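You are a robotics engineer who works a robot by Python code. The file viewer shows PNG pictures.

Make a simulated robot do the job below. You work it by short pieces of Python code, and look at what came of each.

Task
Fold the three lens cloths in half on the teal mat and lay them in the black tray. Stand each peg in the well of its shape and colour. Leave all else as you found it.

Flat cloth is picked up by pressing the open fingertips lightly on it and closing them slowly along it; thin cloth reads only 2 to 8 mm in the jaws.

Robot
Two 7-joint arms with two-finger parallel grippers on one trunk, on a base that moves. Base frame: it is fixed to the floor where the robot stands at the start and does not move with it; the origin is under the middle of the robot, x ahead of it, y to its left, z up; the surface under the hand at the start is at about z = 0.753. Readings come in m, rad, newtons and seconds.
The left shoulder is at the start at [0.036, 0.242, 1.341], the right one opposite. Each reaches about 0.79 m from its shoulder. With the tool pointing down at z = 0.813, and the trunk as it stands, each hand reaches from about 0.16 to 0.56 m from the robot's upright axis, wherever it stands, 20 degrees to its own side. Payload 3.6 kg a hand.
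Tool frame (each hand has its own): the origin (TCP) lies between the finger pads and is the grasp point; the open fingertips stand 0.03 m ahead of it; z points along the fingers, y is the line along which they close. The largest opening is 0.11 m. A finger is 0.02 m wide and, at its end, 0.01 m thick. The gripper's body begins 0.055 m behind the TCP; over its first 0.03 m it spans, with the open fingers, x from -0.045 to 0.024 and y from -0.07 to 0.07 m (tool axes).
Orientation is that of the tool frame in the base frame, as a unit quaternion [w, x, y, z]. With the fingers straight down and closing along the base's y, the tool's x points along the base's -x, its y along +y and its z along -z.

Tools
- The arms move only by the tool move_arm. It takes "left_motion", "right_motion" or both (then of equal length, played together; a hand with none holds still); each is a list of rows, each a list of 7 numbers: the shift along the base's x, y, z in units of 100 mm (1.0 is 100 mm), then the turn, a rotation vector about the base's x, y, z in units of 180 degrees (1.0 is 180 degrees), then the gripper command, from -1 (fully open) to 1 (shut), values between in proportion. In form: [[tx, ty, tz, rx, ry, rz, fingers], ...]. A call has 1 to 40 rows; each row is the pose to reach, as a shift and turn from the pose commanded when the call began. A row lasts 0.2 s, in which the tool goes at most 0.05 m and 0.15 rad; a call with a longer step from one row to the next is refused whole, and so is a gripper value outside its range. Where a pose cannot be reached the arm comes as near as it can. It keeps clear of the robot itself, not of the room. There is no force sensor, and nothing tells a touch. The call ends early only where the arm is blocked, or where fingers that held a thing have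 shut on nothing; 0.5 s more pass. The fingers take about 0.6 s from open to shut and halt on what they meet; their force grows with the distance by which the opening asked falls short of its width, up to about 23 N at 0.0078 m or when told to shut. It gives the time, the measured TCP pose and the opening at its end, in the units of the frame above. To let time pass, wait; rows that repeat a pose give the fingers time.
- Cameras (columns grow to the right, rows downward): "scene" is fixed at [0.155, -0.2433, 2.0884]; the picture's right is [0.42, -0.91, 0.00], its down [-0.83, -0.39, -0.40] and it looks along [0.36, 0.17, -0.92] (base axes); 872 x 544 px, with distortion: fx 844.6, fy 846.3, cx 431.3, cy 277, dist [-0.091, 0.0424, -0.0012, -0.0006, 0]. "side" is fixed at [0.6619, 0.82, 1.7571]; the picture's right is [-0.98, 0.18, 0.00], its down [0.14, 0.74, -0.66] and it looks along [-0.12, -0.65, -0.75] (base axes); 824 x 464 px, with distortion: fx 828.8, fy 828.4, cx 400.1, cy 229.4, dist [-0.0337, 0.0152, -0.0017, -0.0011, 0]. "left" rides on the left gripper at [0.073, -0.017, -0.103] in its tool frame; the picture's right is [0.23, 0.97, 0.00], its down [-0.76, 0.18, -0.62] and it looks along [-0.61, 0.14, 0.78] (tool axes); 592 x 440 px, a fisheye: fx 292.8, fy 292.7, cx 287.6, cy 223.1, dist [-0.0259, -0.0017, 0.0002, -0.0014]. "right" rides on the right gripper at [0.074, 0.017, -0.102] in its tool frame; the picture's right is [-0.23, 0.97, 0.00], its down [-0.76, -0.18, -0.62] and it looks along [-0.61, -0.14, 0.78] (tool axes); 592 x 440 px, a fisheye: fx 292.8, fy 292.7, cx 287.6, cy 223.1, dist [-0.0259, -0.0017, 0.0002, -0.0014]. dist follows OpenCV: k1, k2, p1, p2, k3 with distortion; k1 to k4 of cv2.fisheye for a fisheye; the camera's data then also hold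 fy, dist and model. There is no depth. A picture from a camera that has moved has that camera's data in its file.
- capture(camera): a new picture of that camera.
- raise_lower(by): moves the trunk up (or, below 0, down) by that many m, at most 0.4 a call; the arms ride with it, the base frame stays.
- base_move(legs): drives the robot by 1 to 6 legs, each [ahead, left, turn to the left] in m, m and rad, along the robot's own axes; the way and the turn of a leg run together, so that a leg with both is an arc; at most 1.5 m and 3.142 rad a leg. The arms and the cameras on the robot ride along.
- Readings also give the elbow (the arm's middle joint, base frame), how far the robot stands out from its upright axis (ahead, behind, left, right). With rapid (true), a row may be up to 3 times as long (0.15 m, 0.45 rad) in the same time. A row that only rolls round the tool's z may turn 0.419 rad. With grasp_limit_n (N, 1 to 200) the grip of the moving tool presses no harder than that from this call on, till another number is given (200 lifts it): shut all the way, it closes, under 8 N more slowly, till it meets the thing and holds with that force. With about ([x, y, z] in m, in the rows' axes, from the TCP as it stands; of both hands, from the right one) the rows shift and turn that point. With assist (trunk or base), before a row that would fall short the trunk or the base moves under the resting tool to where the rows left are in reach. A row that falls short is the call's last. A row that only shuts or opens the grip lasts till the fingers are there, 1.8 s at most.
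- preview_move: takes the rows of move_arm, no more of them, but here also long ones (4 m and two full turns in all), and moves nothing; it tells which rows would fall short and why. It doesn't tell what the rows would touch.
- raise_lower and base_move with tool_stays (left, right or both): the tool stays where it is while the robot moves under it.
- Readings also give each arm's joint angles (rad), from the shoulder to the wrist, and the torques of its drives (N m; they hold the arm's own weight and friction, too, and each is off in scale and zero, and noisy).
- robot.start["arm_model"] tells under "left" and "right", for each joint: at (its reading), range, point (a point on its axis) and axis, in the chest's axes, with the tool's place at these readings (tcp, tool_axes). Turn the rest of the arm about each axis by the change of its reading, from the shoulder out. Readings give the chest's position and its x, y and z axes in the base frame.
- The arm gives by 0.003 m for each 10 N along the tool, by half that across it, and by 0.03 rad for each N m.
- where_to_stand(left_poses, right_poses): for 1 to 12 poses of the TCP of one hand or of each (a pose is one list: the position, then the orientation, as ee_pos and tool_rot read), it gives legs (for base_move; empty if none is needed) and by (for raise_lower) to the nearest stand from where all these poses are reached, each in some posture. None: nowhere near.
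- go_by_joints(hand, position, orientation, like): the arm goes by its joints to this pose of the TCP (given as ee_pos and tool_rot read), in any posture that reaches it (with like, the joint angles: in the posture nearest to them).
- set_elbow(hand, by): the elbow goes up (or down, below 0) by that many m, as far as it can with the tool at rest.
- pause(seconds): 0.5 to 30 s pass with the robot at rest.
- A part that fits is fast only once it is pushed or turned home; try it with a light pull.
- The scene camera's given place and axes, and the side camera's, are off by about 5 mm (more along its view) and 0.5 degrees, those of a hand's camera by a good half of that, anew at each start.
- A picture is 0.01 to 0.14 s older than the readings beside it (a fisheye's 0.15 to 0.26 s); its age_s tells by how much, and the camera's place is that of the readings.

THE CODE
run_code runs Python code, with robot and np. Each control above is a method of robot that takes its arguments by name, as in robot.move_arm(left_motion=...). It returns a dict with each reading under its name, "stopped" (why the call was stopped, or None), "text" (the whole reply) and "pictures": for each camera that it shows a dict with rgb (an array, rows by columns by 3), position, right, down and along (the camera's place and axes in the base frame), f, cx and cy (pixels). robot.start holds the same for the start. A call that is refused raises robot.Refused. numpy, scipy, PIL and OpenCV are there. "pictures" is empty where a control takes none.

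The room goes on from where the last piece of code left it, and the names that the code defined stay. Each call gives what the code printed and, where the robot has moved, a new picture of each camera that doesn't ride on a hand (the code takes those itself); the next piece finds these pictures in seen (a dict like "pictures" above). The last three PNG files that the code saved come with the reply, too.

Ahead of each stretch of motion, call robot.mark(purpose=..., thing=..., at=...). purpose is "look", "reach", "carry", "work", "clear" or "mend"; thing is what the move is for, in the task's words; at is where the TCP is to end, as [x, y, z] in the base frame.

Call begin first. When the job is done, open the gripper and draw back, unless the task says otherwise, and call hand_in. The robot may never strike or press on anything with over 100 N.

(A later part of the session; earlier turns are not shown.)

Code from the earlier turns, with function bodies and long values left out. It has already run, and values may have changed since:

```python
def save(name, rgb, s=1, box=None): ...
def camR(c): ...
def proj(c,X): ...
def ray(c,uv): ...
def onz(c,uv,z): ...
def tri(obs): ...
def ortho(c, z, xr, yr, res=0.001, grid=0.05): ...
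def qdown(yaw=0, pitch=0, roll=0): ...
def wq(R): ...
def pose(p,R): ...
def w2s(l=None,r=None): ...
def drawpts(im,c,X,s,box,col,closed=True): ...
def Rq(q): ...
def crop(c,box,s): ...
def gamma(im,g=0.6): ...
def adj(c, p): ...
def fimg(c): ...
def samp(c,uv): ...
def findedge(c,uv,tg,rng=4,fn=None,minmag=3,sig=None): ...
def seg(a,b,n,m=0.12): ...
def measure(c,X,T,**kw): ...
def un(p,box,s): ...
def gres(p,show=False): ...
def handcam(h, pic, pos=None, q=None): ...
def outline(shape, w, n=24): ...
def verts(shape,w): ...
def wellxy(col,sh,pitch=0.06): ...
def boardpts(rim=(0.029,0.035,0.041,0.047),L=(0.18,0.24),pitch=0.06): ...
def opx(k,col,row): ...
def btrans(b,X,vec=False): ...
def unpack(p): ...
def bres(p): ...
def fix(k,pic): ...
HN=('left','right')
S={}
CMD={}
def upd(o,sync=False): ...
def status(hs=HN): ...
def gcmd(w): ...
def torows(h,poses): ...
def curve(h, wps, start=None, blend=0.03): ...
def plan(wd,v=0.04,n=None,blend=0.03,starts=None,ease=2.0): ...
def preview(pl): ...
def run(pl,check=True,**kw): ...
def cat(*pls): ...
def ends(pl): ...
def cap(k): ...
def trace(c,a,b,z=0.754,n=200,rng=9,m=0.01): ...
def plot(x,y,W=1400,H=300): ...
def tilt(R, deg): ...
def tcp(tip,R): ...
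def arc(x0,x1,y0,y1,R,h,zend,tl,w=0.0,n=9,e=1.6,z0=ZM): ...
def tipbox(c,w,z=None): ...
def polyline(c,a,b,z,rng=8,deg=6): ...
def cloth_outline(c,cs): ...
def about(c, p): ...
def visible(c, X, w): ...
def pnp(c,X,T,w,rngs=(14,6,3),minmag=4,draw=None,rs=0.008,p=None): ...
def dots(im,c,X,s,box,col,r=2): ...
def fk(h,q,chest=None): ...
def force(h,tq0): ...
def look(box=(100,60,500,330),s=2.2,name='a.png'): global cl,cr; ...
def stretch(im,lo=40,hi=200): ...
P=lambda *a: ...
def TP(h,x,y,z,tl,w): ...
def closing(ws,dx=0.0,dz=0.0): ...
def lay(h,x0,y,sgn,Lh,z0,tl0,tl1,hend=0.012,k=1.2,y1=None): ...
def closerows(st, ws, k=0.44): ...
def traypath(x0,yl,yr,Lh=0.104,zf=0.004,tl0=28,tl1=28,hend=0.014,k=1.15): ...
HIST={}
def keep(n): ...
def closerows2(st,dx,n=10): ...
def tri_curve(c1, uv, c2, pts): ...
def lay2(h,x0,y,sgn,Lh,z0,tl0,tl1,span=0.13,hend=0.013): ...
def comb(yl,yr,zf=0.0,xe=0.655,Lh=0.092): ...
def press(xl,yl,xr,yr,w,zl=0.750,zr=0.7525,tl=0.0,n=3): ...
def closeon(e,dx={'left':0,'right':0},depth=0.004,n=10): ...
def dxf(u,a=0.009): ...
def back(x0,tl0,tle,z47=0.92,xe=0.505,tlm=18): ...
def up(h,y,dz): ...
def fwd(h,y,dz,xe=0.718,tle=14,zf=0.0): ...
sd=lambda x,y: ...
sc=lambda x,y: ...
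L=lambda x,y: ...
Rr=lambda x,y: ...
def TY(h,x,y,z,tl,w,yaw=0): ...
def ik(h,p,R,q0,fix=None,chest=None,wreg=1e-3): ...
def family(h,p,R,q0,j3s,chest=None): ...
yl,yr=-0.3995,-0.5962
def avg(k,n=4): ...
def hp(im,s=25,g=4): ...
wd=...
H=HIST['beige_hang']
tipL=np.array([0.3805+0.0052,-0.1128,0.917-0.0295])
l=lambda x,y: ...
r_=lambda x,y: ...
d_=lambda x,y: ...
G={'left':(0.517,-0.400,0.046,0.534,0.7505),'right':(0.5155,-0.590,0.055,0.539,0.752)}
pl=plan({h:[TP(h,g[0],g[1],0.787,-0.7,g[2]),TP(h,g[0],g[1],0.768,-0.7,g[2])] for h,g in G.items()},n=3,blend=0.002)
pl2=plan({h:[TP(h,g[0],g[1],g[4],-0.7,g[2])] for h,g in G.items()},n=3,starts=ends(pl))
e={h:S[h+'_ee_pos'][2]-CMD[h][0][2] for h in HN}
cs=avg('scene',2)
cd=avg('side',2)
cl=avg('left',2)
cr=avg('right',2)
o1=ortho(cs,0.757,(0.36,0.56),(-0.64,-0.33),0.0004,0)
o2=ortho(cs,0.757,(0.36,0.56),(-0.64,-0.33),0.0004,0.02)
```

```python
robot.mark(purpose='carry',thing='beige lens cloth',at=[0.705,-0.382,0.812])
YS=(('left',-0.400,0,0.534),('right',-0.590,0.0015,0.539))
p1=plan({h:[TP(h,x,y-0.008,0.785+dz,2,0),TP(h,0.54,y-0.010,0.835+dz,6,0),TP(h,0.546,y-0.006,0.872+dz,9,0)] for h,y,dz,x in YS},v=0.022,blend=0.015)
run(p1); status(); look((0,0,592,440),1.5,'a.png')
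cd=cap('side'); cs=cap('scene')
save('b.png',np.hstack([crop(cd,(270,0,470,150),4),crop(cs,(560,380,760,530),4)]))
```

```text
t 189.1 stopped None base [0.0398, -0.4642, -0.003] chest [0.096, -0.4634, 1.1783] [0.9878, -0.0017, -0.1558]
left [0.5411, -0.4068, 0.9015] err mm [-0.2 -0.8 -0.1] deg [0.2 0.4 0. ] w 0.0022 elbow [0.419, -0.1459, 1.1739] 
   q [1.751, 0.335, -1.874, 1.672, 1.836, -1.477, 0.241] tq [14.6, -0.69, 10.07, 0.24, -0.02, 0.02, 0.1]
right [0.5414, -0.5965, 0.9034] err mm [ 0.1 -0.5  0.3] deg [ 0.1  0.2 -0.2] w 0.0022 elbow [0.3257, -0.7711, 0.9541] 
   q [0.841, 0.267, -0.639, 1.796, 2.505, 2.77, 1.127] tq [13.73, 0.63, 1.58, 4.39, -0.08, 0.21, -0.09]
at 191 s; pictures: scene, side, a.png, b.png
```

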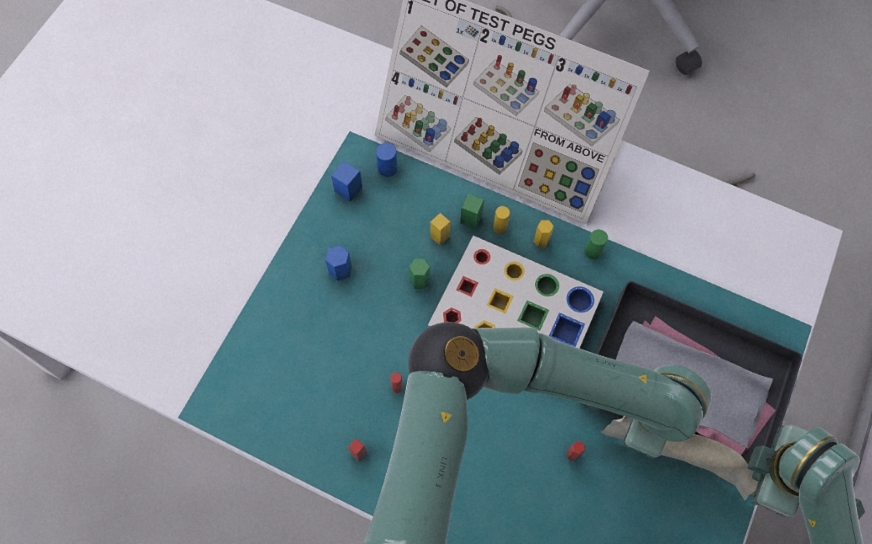

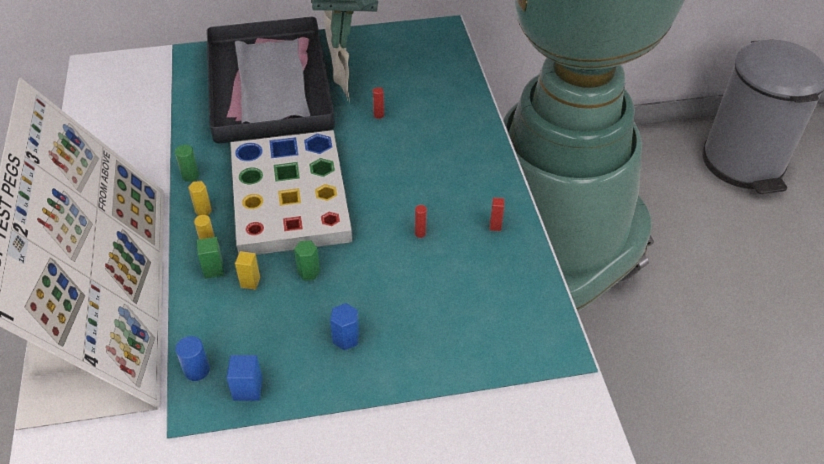

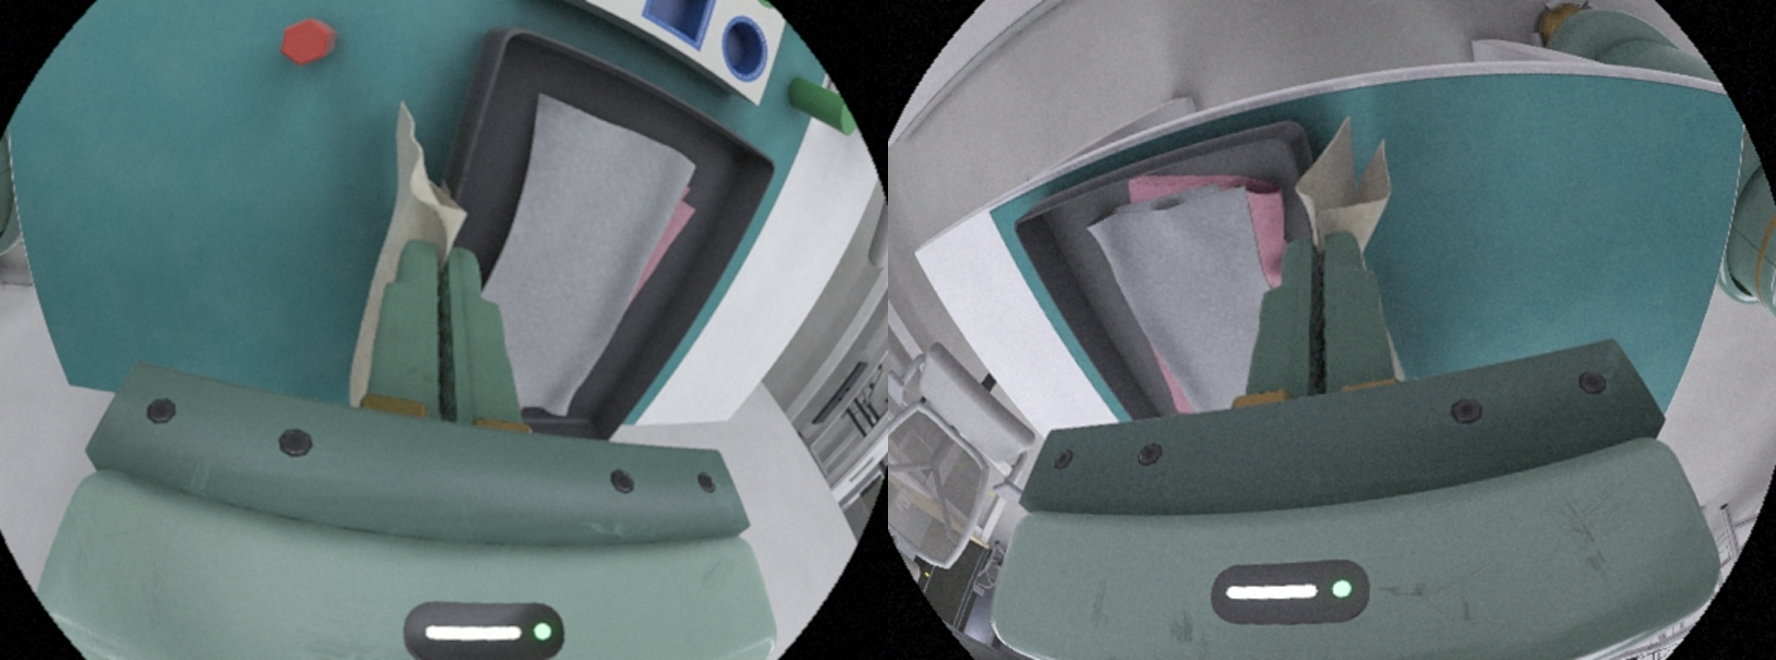

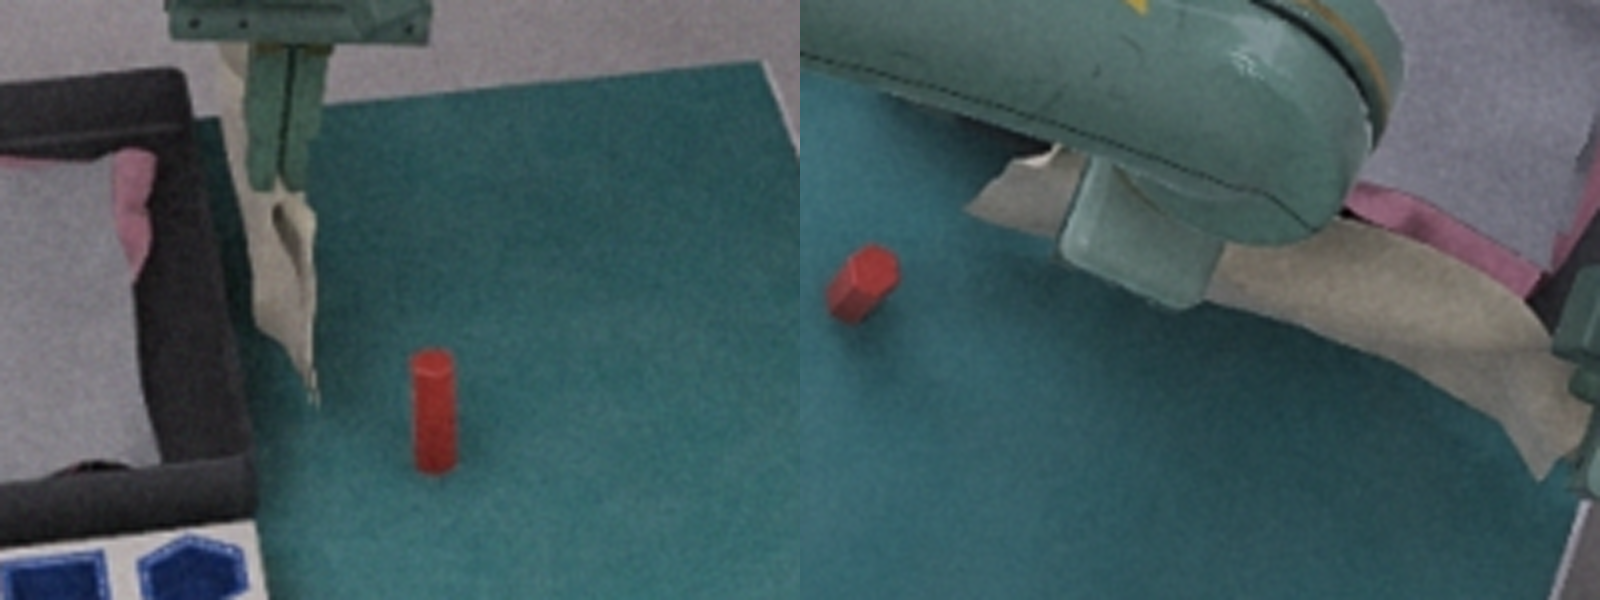

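```python
sd=lambda x,y:np.array([270+x/4,y/4]); sc=lambda x,y:np.array([560+(x-800)/4,380+y/4])
print('L top',tri([(cl,L(402,100)),(cd,sd(317,408)),(cs,sc(965,211))]))
print('R top',tri([(cr,Rr(1384,139)),(cs,sc(1540,480))]))
print('R bot',[ (cr['position']+ray(cr,Rr(1349,115))[0]*t).round(3) for t in (0.21,0.23,0.25)])
print('fold mid',[onz(cs,sc(1450,255),z).round(3) for z in (0.85,0.86,0.87)])
```

```text
L top (array([ 0.53686615, -0.37039135,  0.76997163]), [array([0.2, 3.8]), array([0.9, 0.3]), array([-1.2, -1.1])])
R top (array([ 0.52497104, -0.61248641,  0.78370613]), [array([-1.3,  0.8]), array([0. , 0.8])])
R bot [array([ 0.537, -0.631,  0.797]), array([ 0.539, -0.627,  0.777]), array([ 0.542, -0.624,  0.758])]
fold mid [array([ 0.573, -0.537,  0.85 ]), array([ 0.569, -0.535,  0.86 ]), array([ 0.566, -0.533,  0.87 ])]
at 191 s; pictures: none, as the robot has not moved
```

```python
def fwd(h,y,dz,xe,tle):
    return [TP(h,0.556,y,0.880+dz,10,0),TP(h,0.605,y,0.876+dz,12,0),TP(h,0.657,y,0.846+dz,15,0),TP(h,0.697,y,0.810+dz,tle-1,0),TP(h,xe,y,0.782+dz,tle,0)]
YS=(('left',-0.378,0),('right',-0.5735,0.002))
for tle in (16,18,20,22):
    p2=plan({h:fwd(h,y,dz,0.722,tle) for h,y,dz in YS},v=0.018,blend=0.012)
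    t=preview(p2); print(tle,t[:150])
    if 'every row' in t: break
run(p2); status(); look((0,0,592,440),1.5,'a.png')
cd=cap('side'); cs=cap('scene')
save('b.png',np.hstack([crop(cd,(170,0,370,150),4),crop(cs,(570,280,830,475),600/195)]))
```

```text
16 every row is in reach
t 194.0 stopped None base [0.0398, -0.4642, -0.003] chest [0.0957, -0.4634, 1.1789] [0.9879, -0.0016, -0.1552]
left [0.7136, -0.379, 0.8105] err mm [-0.1 -1.  -0.3] deg [ 0.4 -0.  -0.1] w 0.0022 elbow [0.4121, -0.2631, 1.0828] 
   q [1.436, -0.038, -1.709, 0.482, 1.702, -1.206, -0.623] tq [17.86, -1.49, 4.25, 0.54, -0.06, 0.17, 0.13]
right [0.7136, -0.5735, 0.8127] err mm [-0.1  0.  -0.1] deg [ 0.3 -0.  -0.2] w 0.0022 elbow [0.3797, -0.638, 1.023] 
   q [1.108, -0.208, -0.089, 0.609, 2.58, 1.552, 1.346] tq [17.79, -0.91, -2.57, 7.01, -0.09, 0.08, -0.08]
at 195 s; pictures: scene, side, a.png, b.png
```

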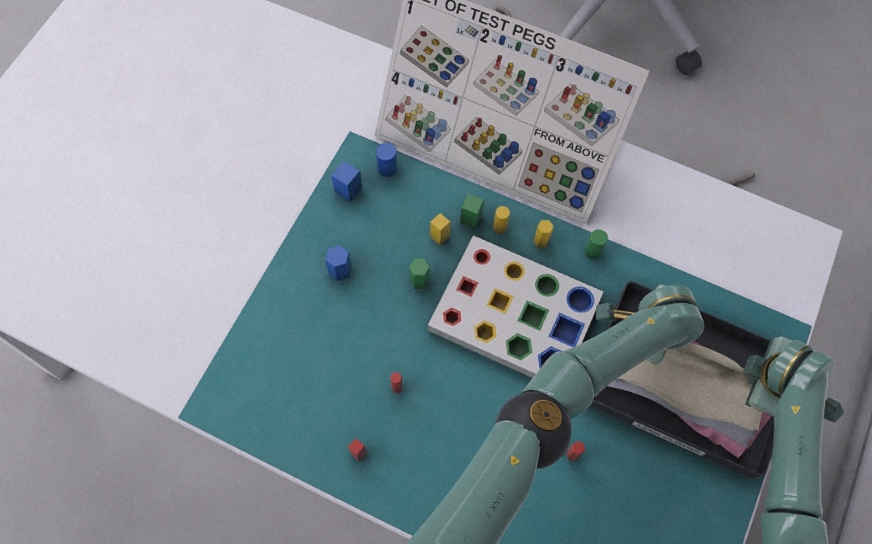

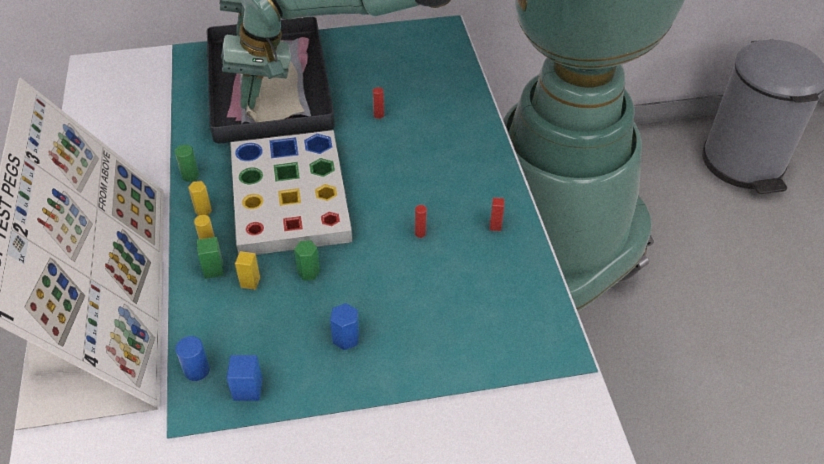

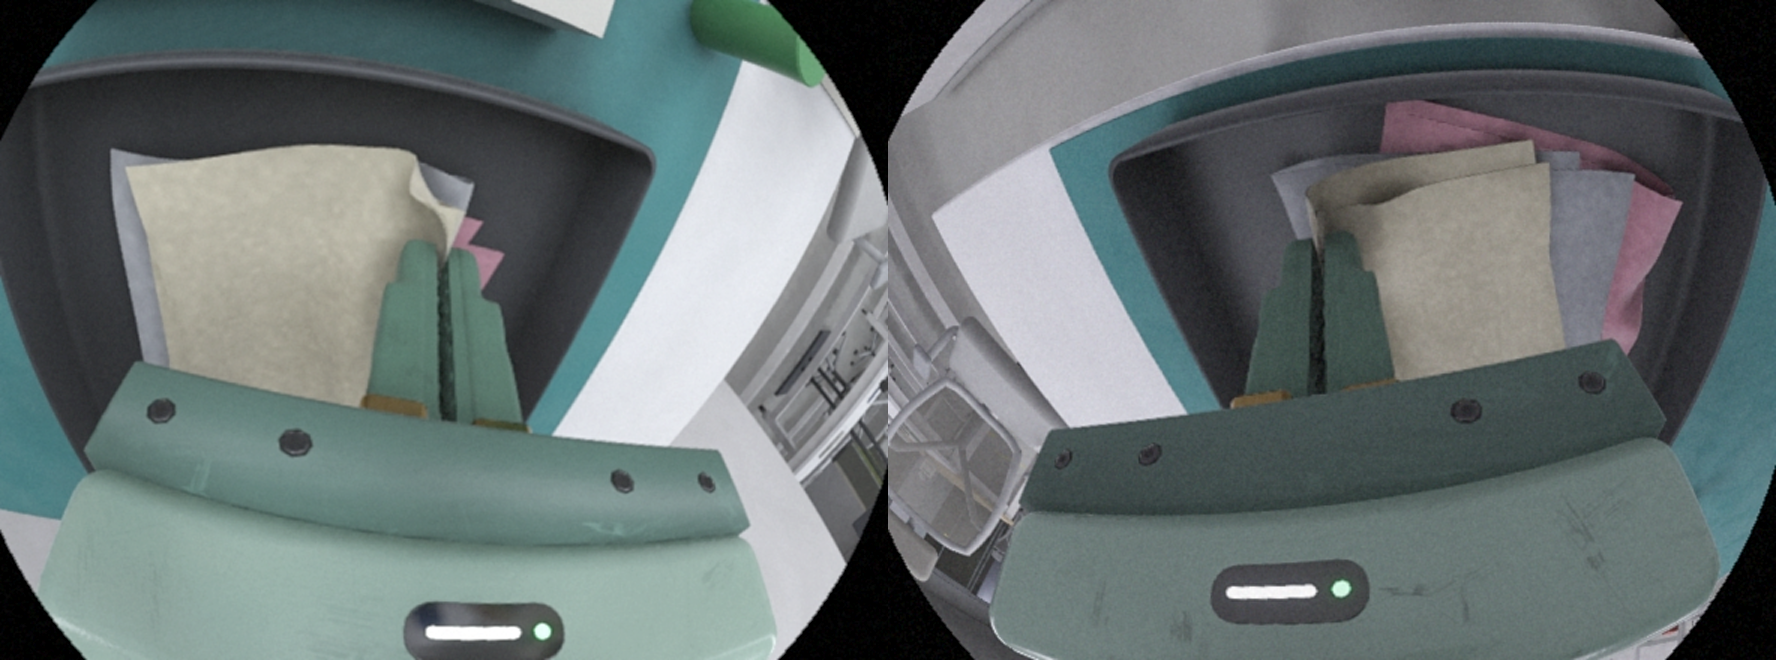

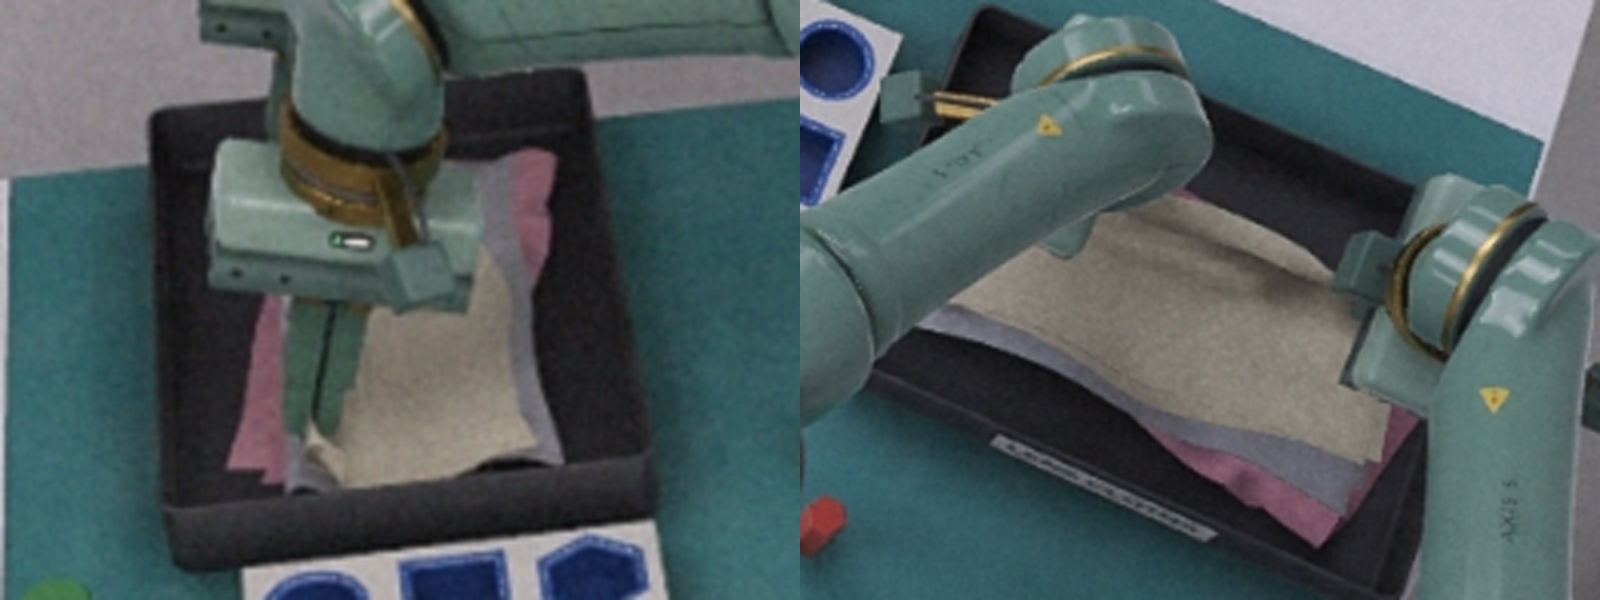

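```python
robot.mark(purpose='clear',thing='beige lens cloth',at=[0.70,-0.378,0.89])
wd={h:[TP(h,0.732,y,0.783+dz,19.5,0.020),TP(h,0.745,y,0.788+dz,23.5,0.030),TP(h,0.757,y,0.796+dz,27,0.030),TP(h,0.754,y,0.822+dz,24,0.032),TP(h,0.715,y,0.865+dz,14,0.04)] for h,y,dz in YS}
p1=plan({h:w[:3] for h,w in wd.items()},n=6,blend=0.003); p2=plan({h:w[3:] for h,w in wd.items()},n=5,blend=0.01,starts=ends(p1))
run(cat(p1,p2)); status()
cs=avg('scene',2); cd=avg('side',2); look((0,0,592,440),1.5,'a.png')
save('b.png',np.hstack([crop(cd,(170,0,370,150),4),crop(cs,(570,280,830,475),600/195)]))
```

```text
t 197.3 stopped None base [0.0398, -0.4642, -0.003] chest [0.0959, -0.4635, 1.1784] [0.9878, -0.0017, -0.1556]
left [0.7081, -0.3784, 0.8937] err mm [ 0.4 -0.4 -0.4] deg [ 0.  -0.1 -0. ] w 0.0391 elbow [0.4261, -0.219, 1.135] 
   q [1.609, 0.103, -1.724, 0.792, 1.834, -1.405, -0.422] tq [17.89, -1.25, 7.74, 0.74, 0.07, -0.04, 0.12]
right [0.7075, -0.5742, 0.8959] err mm [-0.2 -0.7 -0.2] deg [ 0.   0.  -0.2] w 0.0391 elbow [0.3861, -0.6488, 1.0299] 
   q [1.14, -0.164, -0.209, 0.859, 2.517, 1.972, 1.19] tq [19.0, -1.22, -1.55, 6.3, -0.03, 0.04, -0.05]
at 197 s; pictures: scene, side, a.png, b.png
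```

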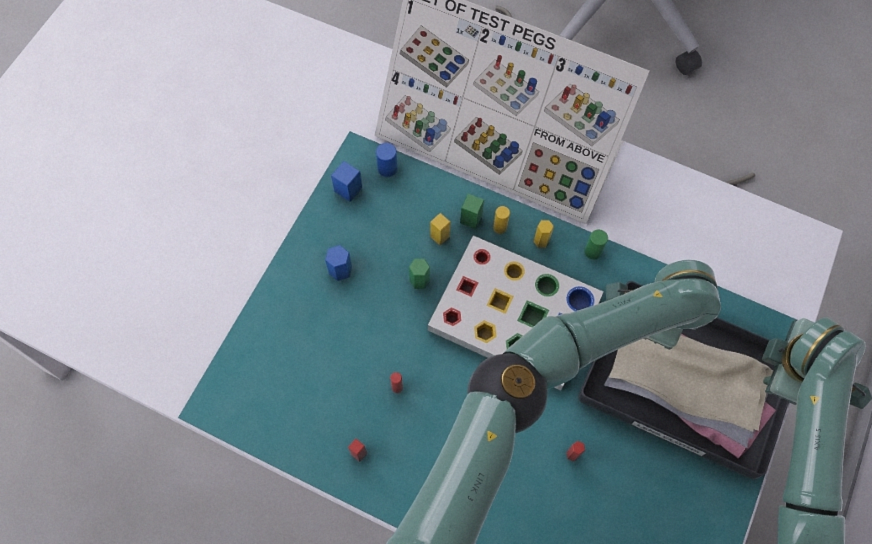

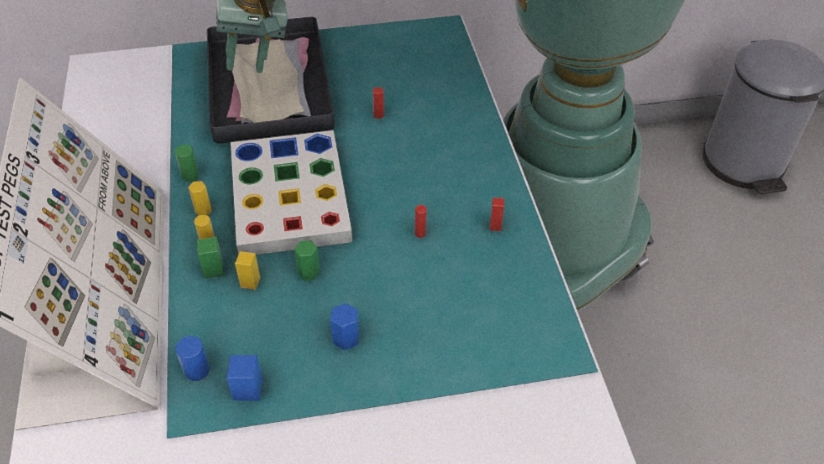

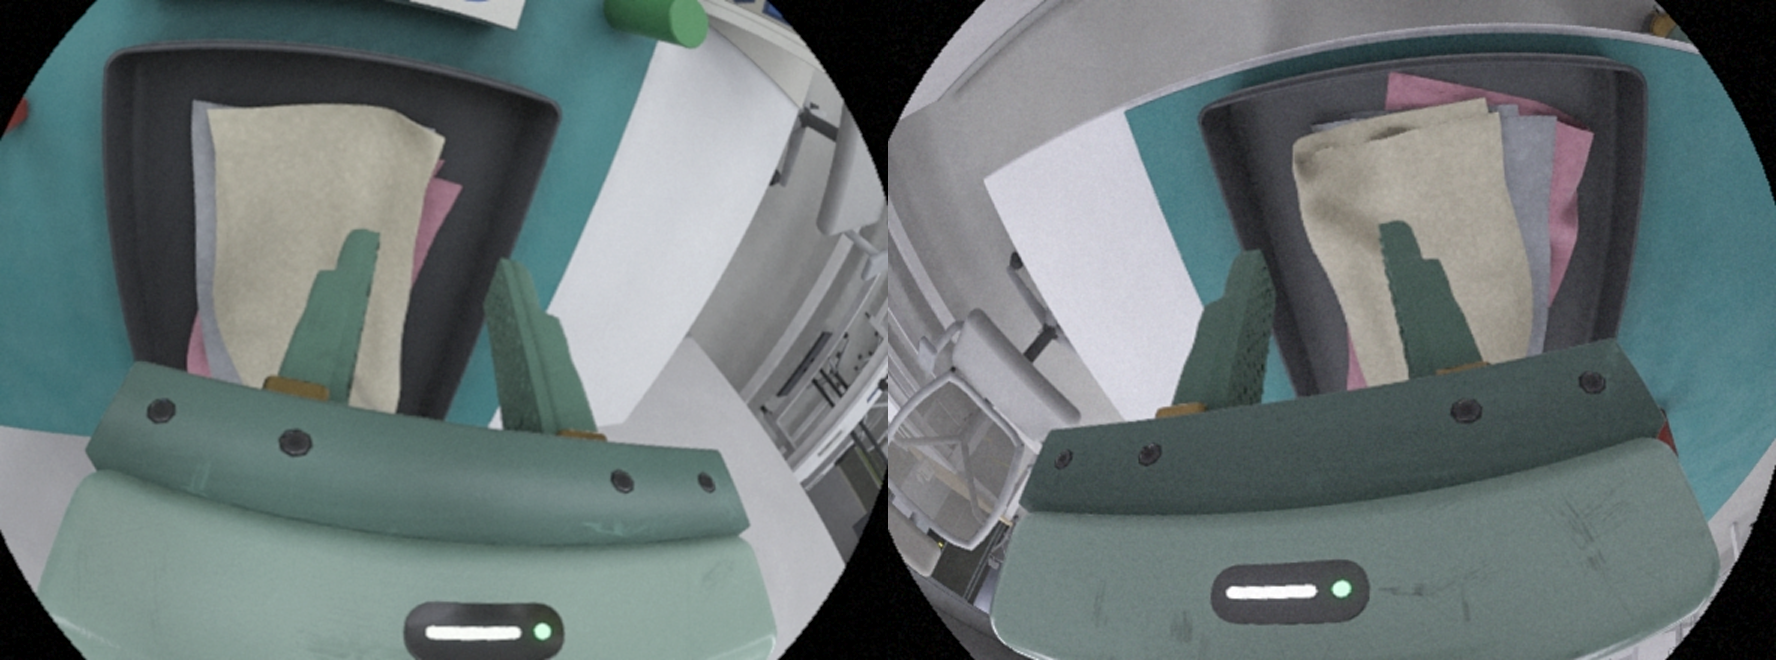

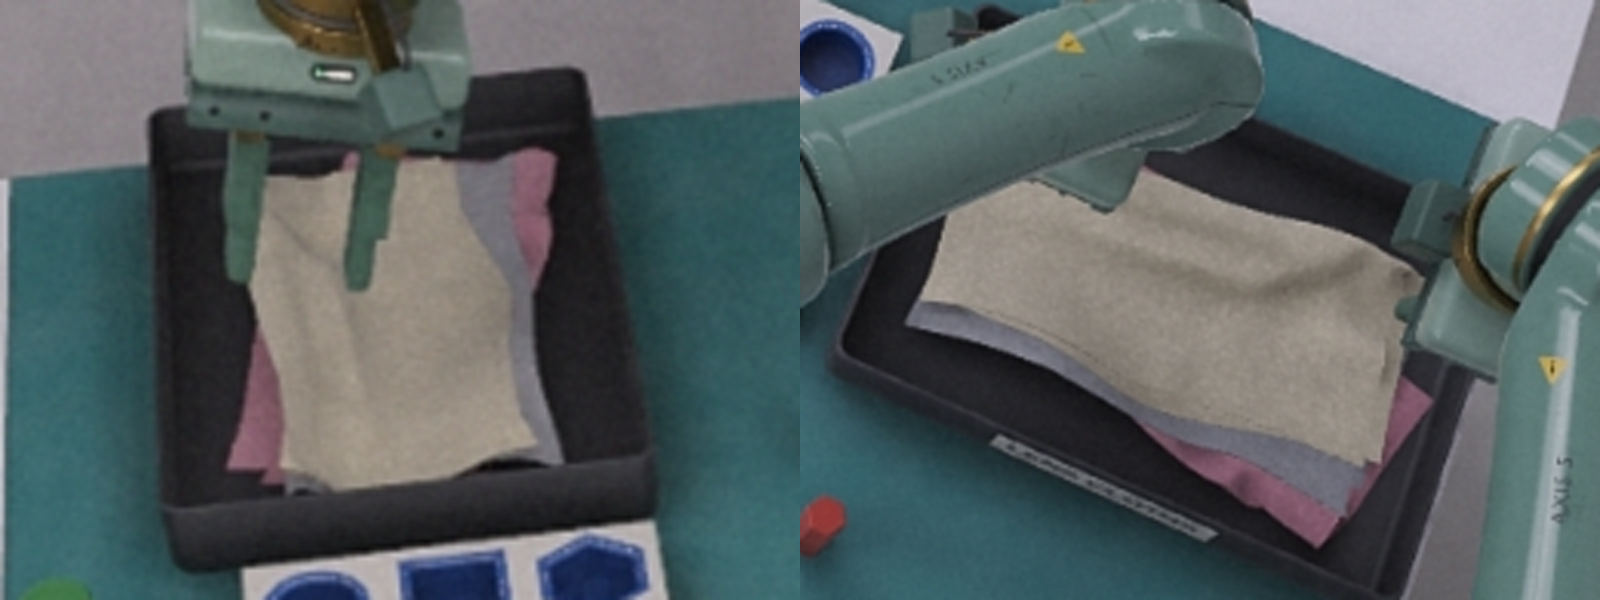

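```python
keep('cloths_done')
sd=lambda x,y:np.array([170+x/4,y/4]); sc=lambda x,y:np.array([570+(x-800)*195/600,280+y*195/600])
print('L top',tri([(cl,L(207,109)),(cd,sd(537,446)),(cs,sc(919,302))]))
print('L crease',tri([(cl,L(445,139)),(cd,sd(279,468))]))
print('R top',tri([(cr,Rr(1500,112)),(cs,sc(1364,463)),(cd,sd(455,163))]))
print('R bot',tri([(cr,Rr(1486,98)),(cs,sc(1382,464)),(cd,sd(443,155))]))
print('R crease',tri([(cr,Rr(1293,150)),(cd,sd(263,180))]))
save('a.png',np.hstack([stretch(crop(cl,(120,40,330,190),4.2)),stretch(crop(cr,(255,40,465,190),4.2))]))
save('b.png',stretch(crop(cd,(220,30,320,130),9)))
```

```text
L top (array([ 0.62232267, -0.34976054,  0.7783988 ]), [array([0.9, 2.4]), array([0.6, 0. ]), array([-0.9, -0.5])])
L crease (array([ 0.73774813, -0.35232576,  0.78101092]), [array([1.7, 0.9]), array([0.8, 0.3])])
R top (array([ 0.64124214, -0.59720201,  0.7627531 ]), [array([-1.4,  0.7]), array([-0.6,  1.3]), array([-0.5, -0.5])])
R bot (array([ 0.64645739, -0.6057919 ,  0.76190784]), [array([-0. , -0.5]), array([-0.7,  0.3]), array([-0.4, -0.3])])
R crease (array([ 0.742933  , -0.59067311,  0.77184643]), [array([ 9.3, -0.8]), array([-3.7, -0.9])])
at 197 s; pictures: a.png, b.png
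```

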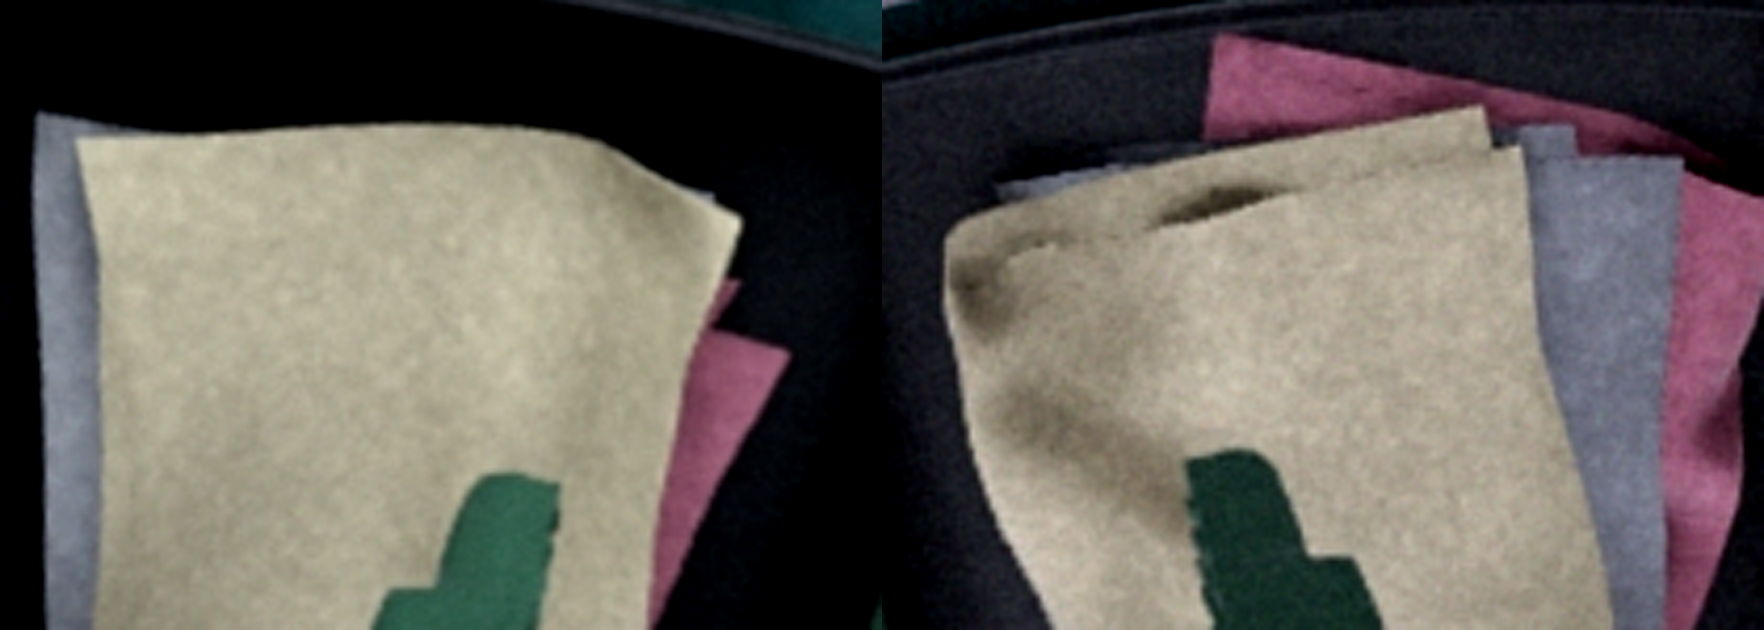

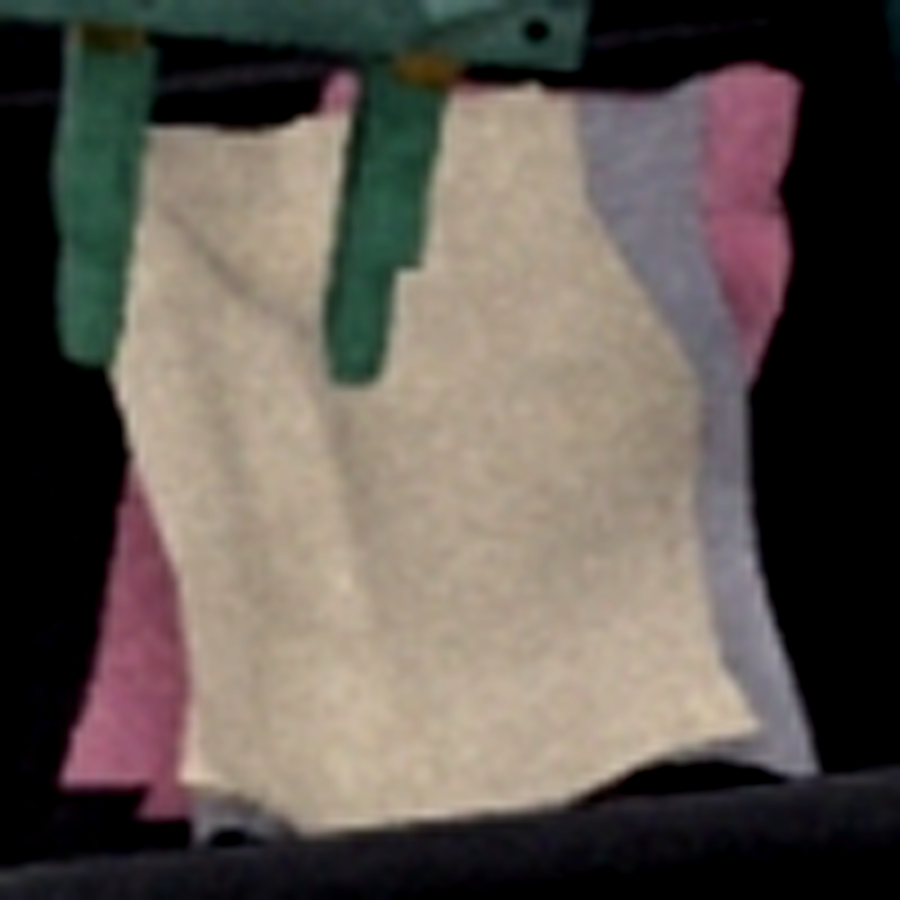

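```python
H=HIST['over_board']
save('a.png',ortho(H['left'],0.7816,(0.57,0.77),(-0.23,-0.04),0.00015,0))
save('b.png',gamma(ortho(H['right'],0.7816,(0.57,0.77),(-0.30,-0.16),0.00015,0),0.7))
cs=avg('scene',6); cd=avg('side',6)
save('c.png',np.hstack([crop(cs,(310,130,620,330),3.2),crop(cd,(160,130,380,410),640/280)]))
```

```text
at 197 s; pictures: a.png, b.png, c.png
```

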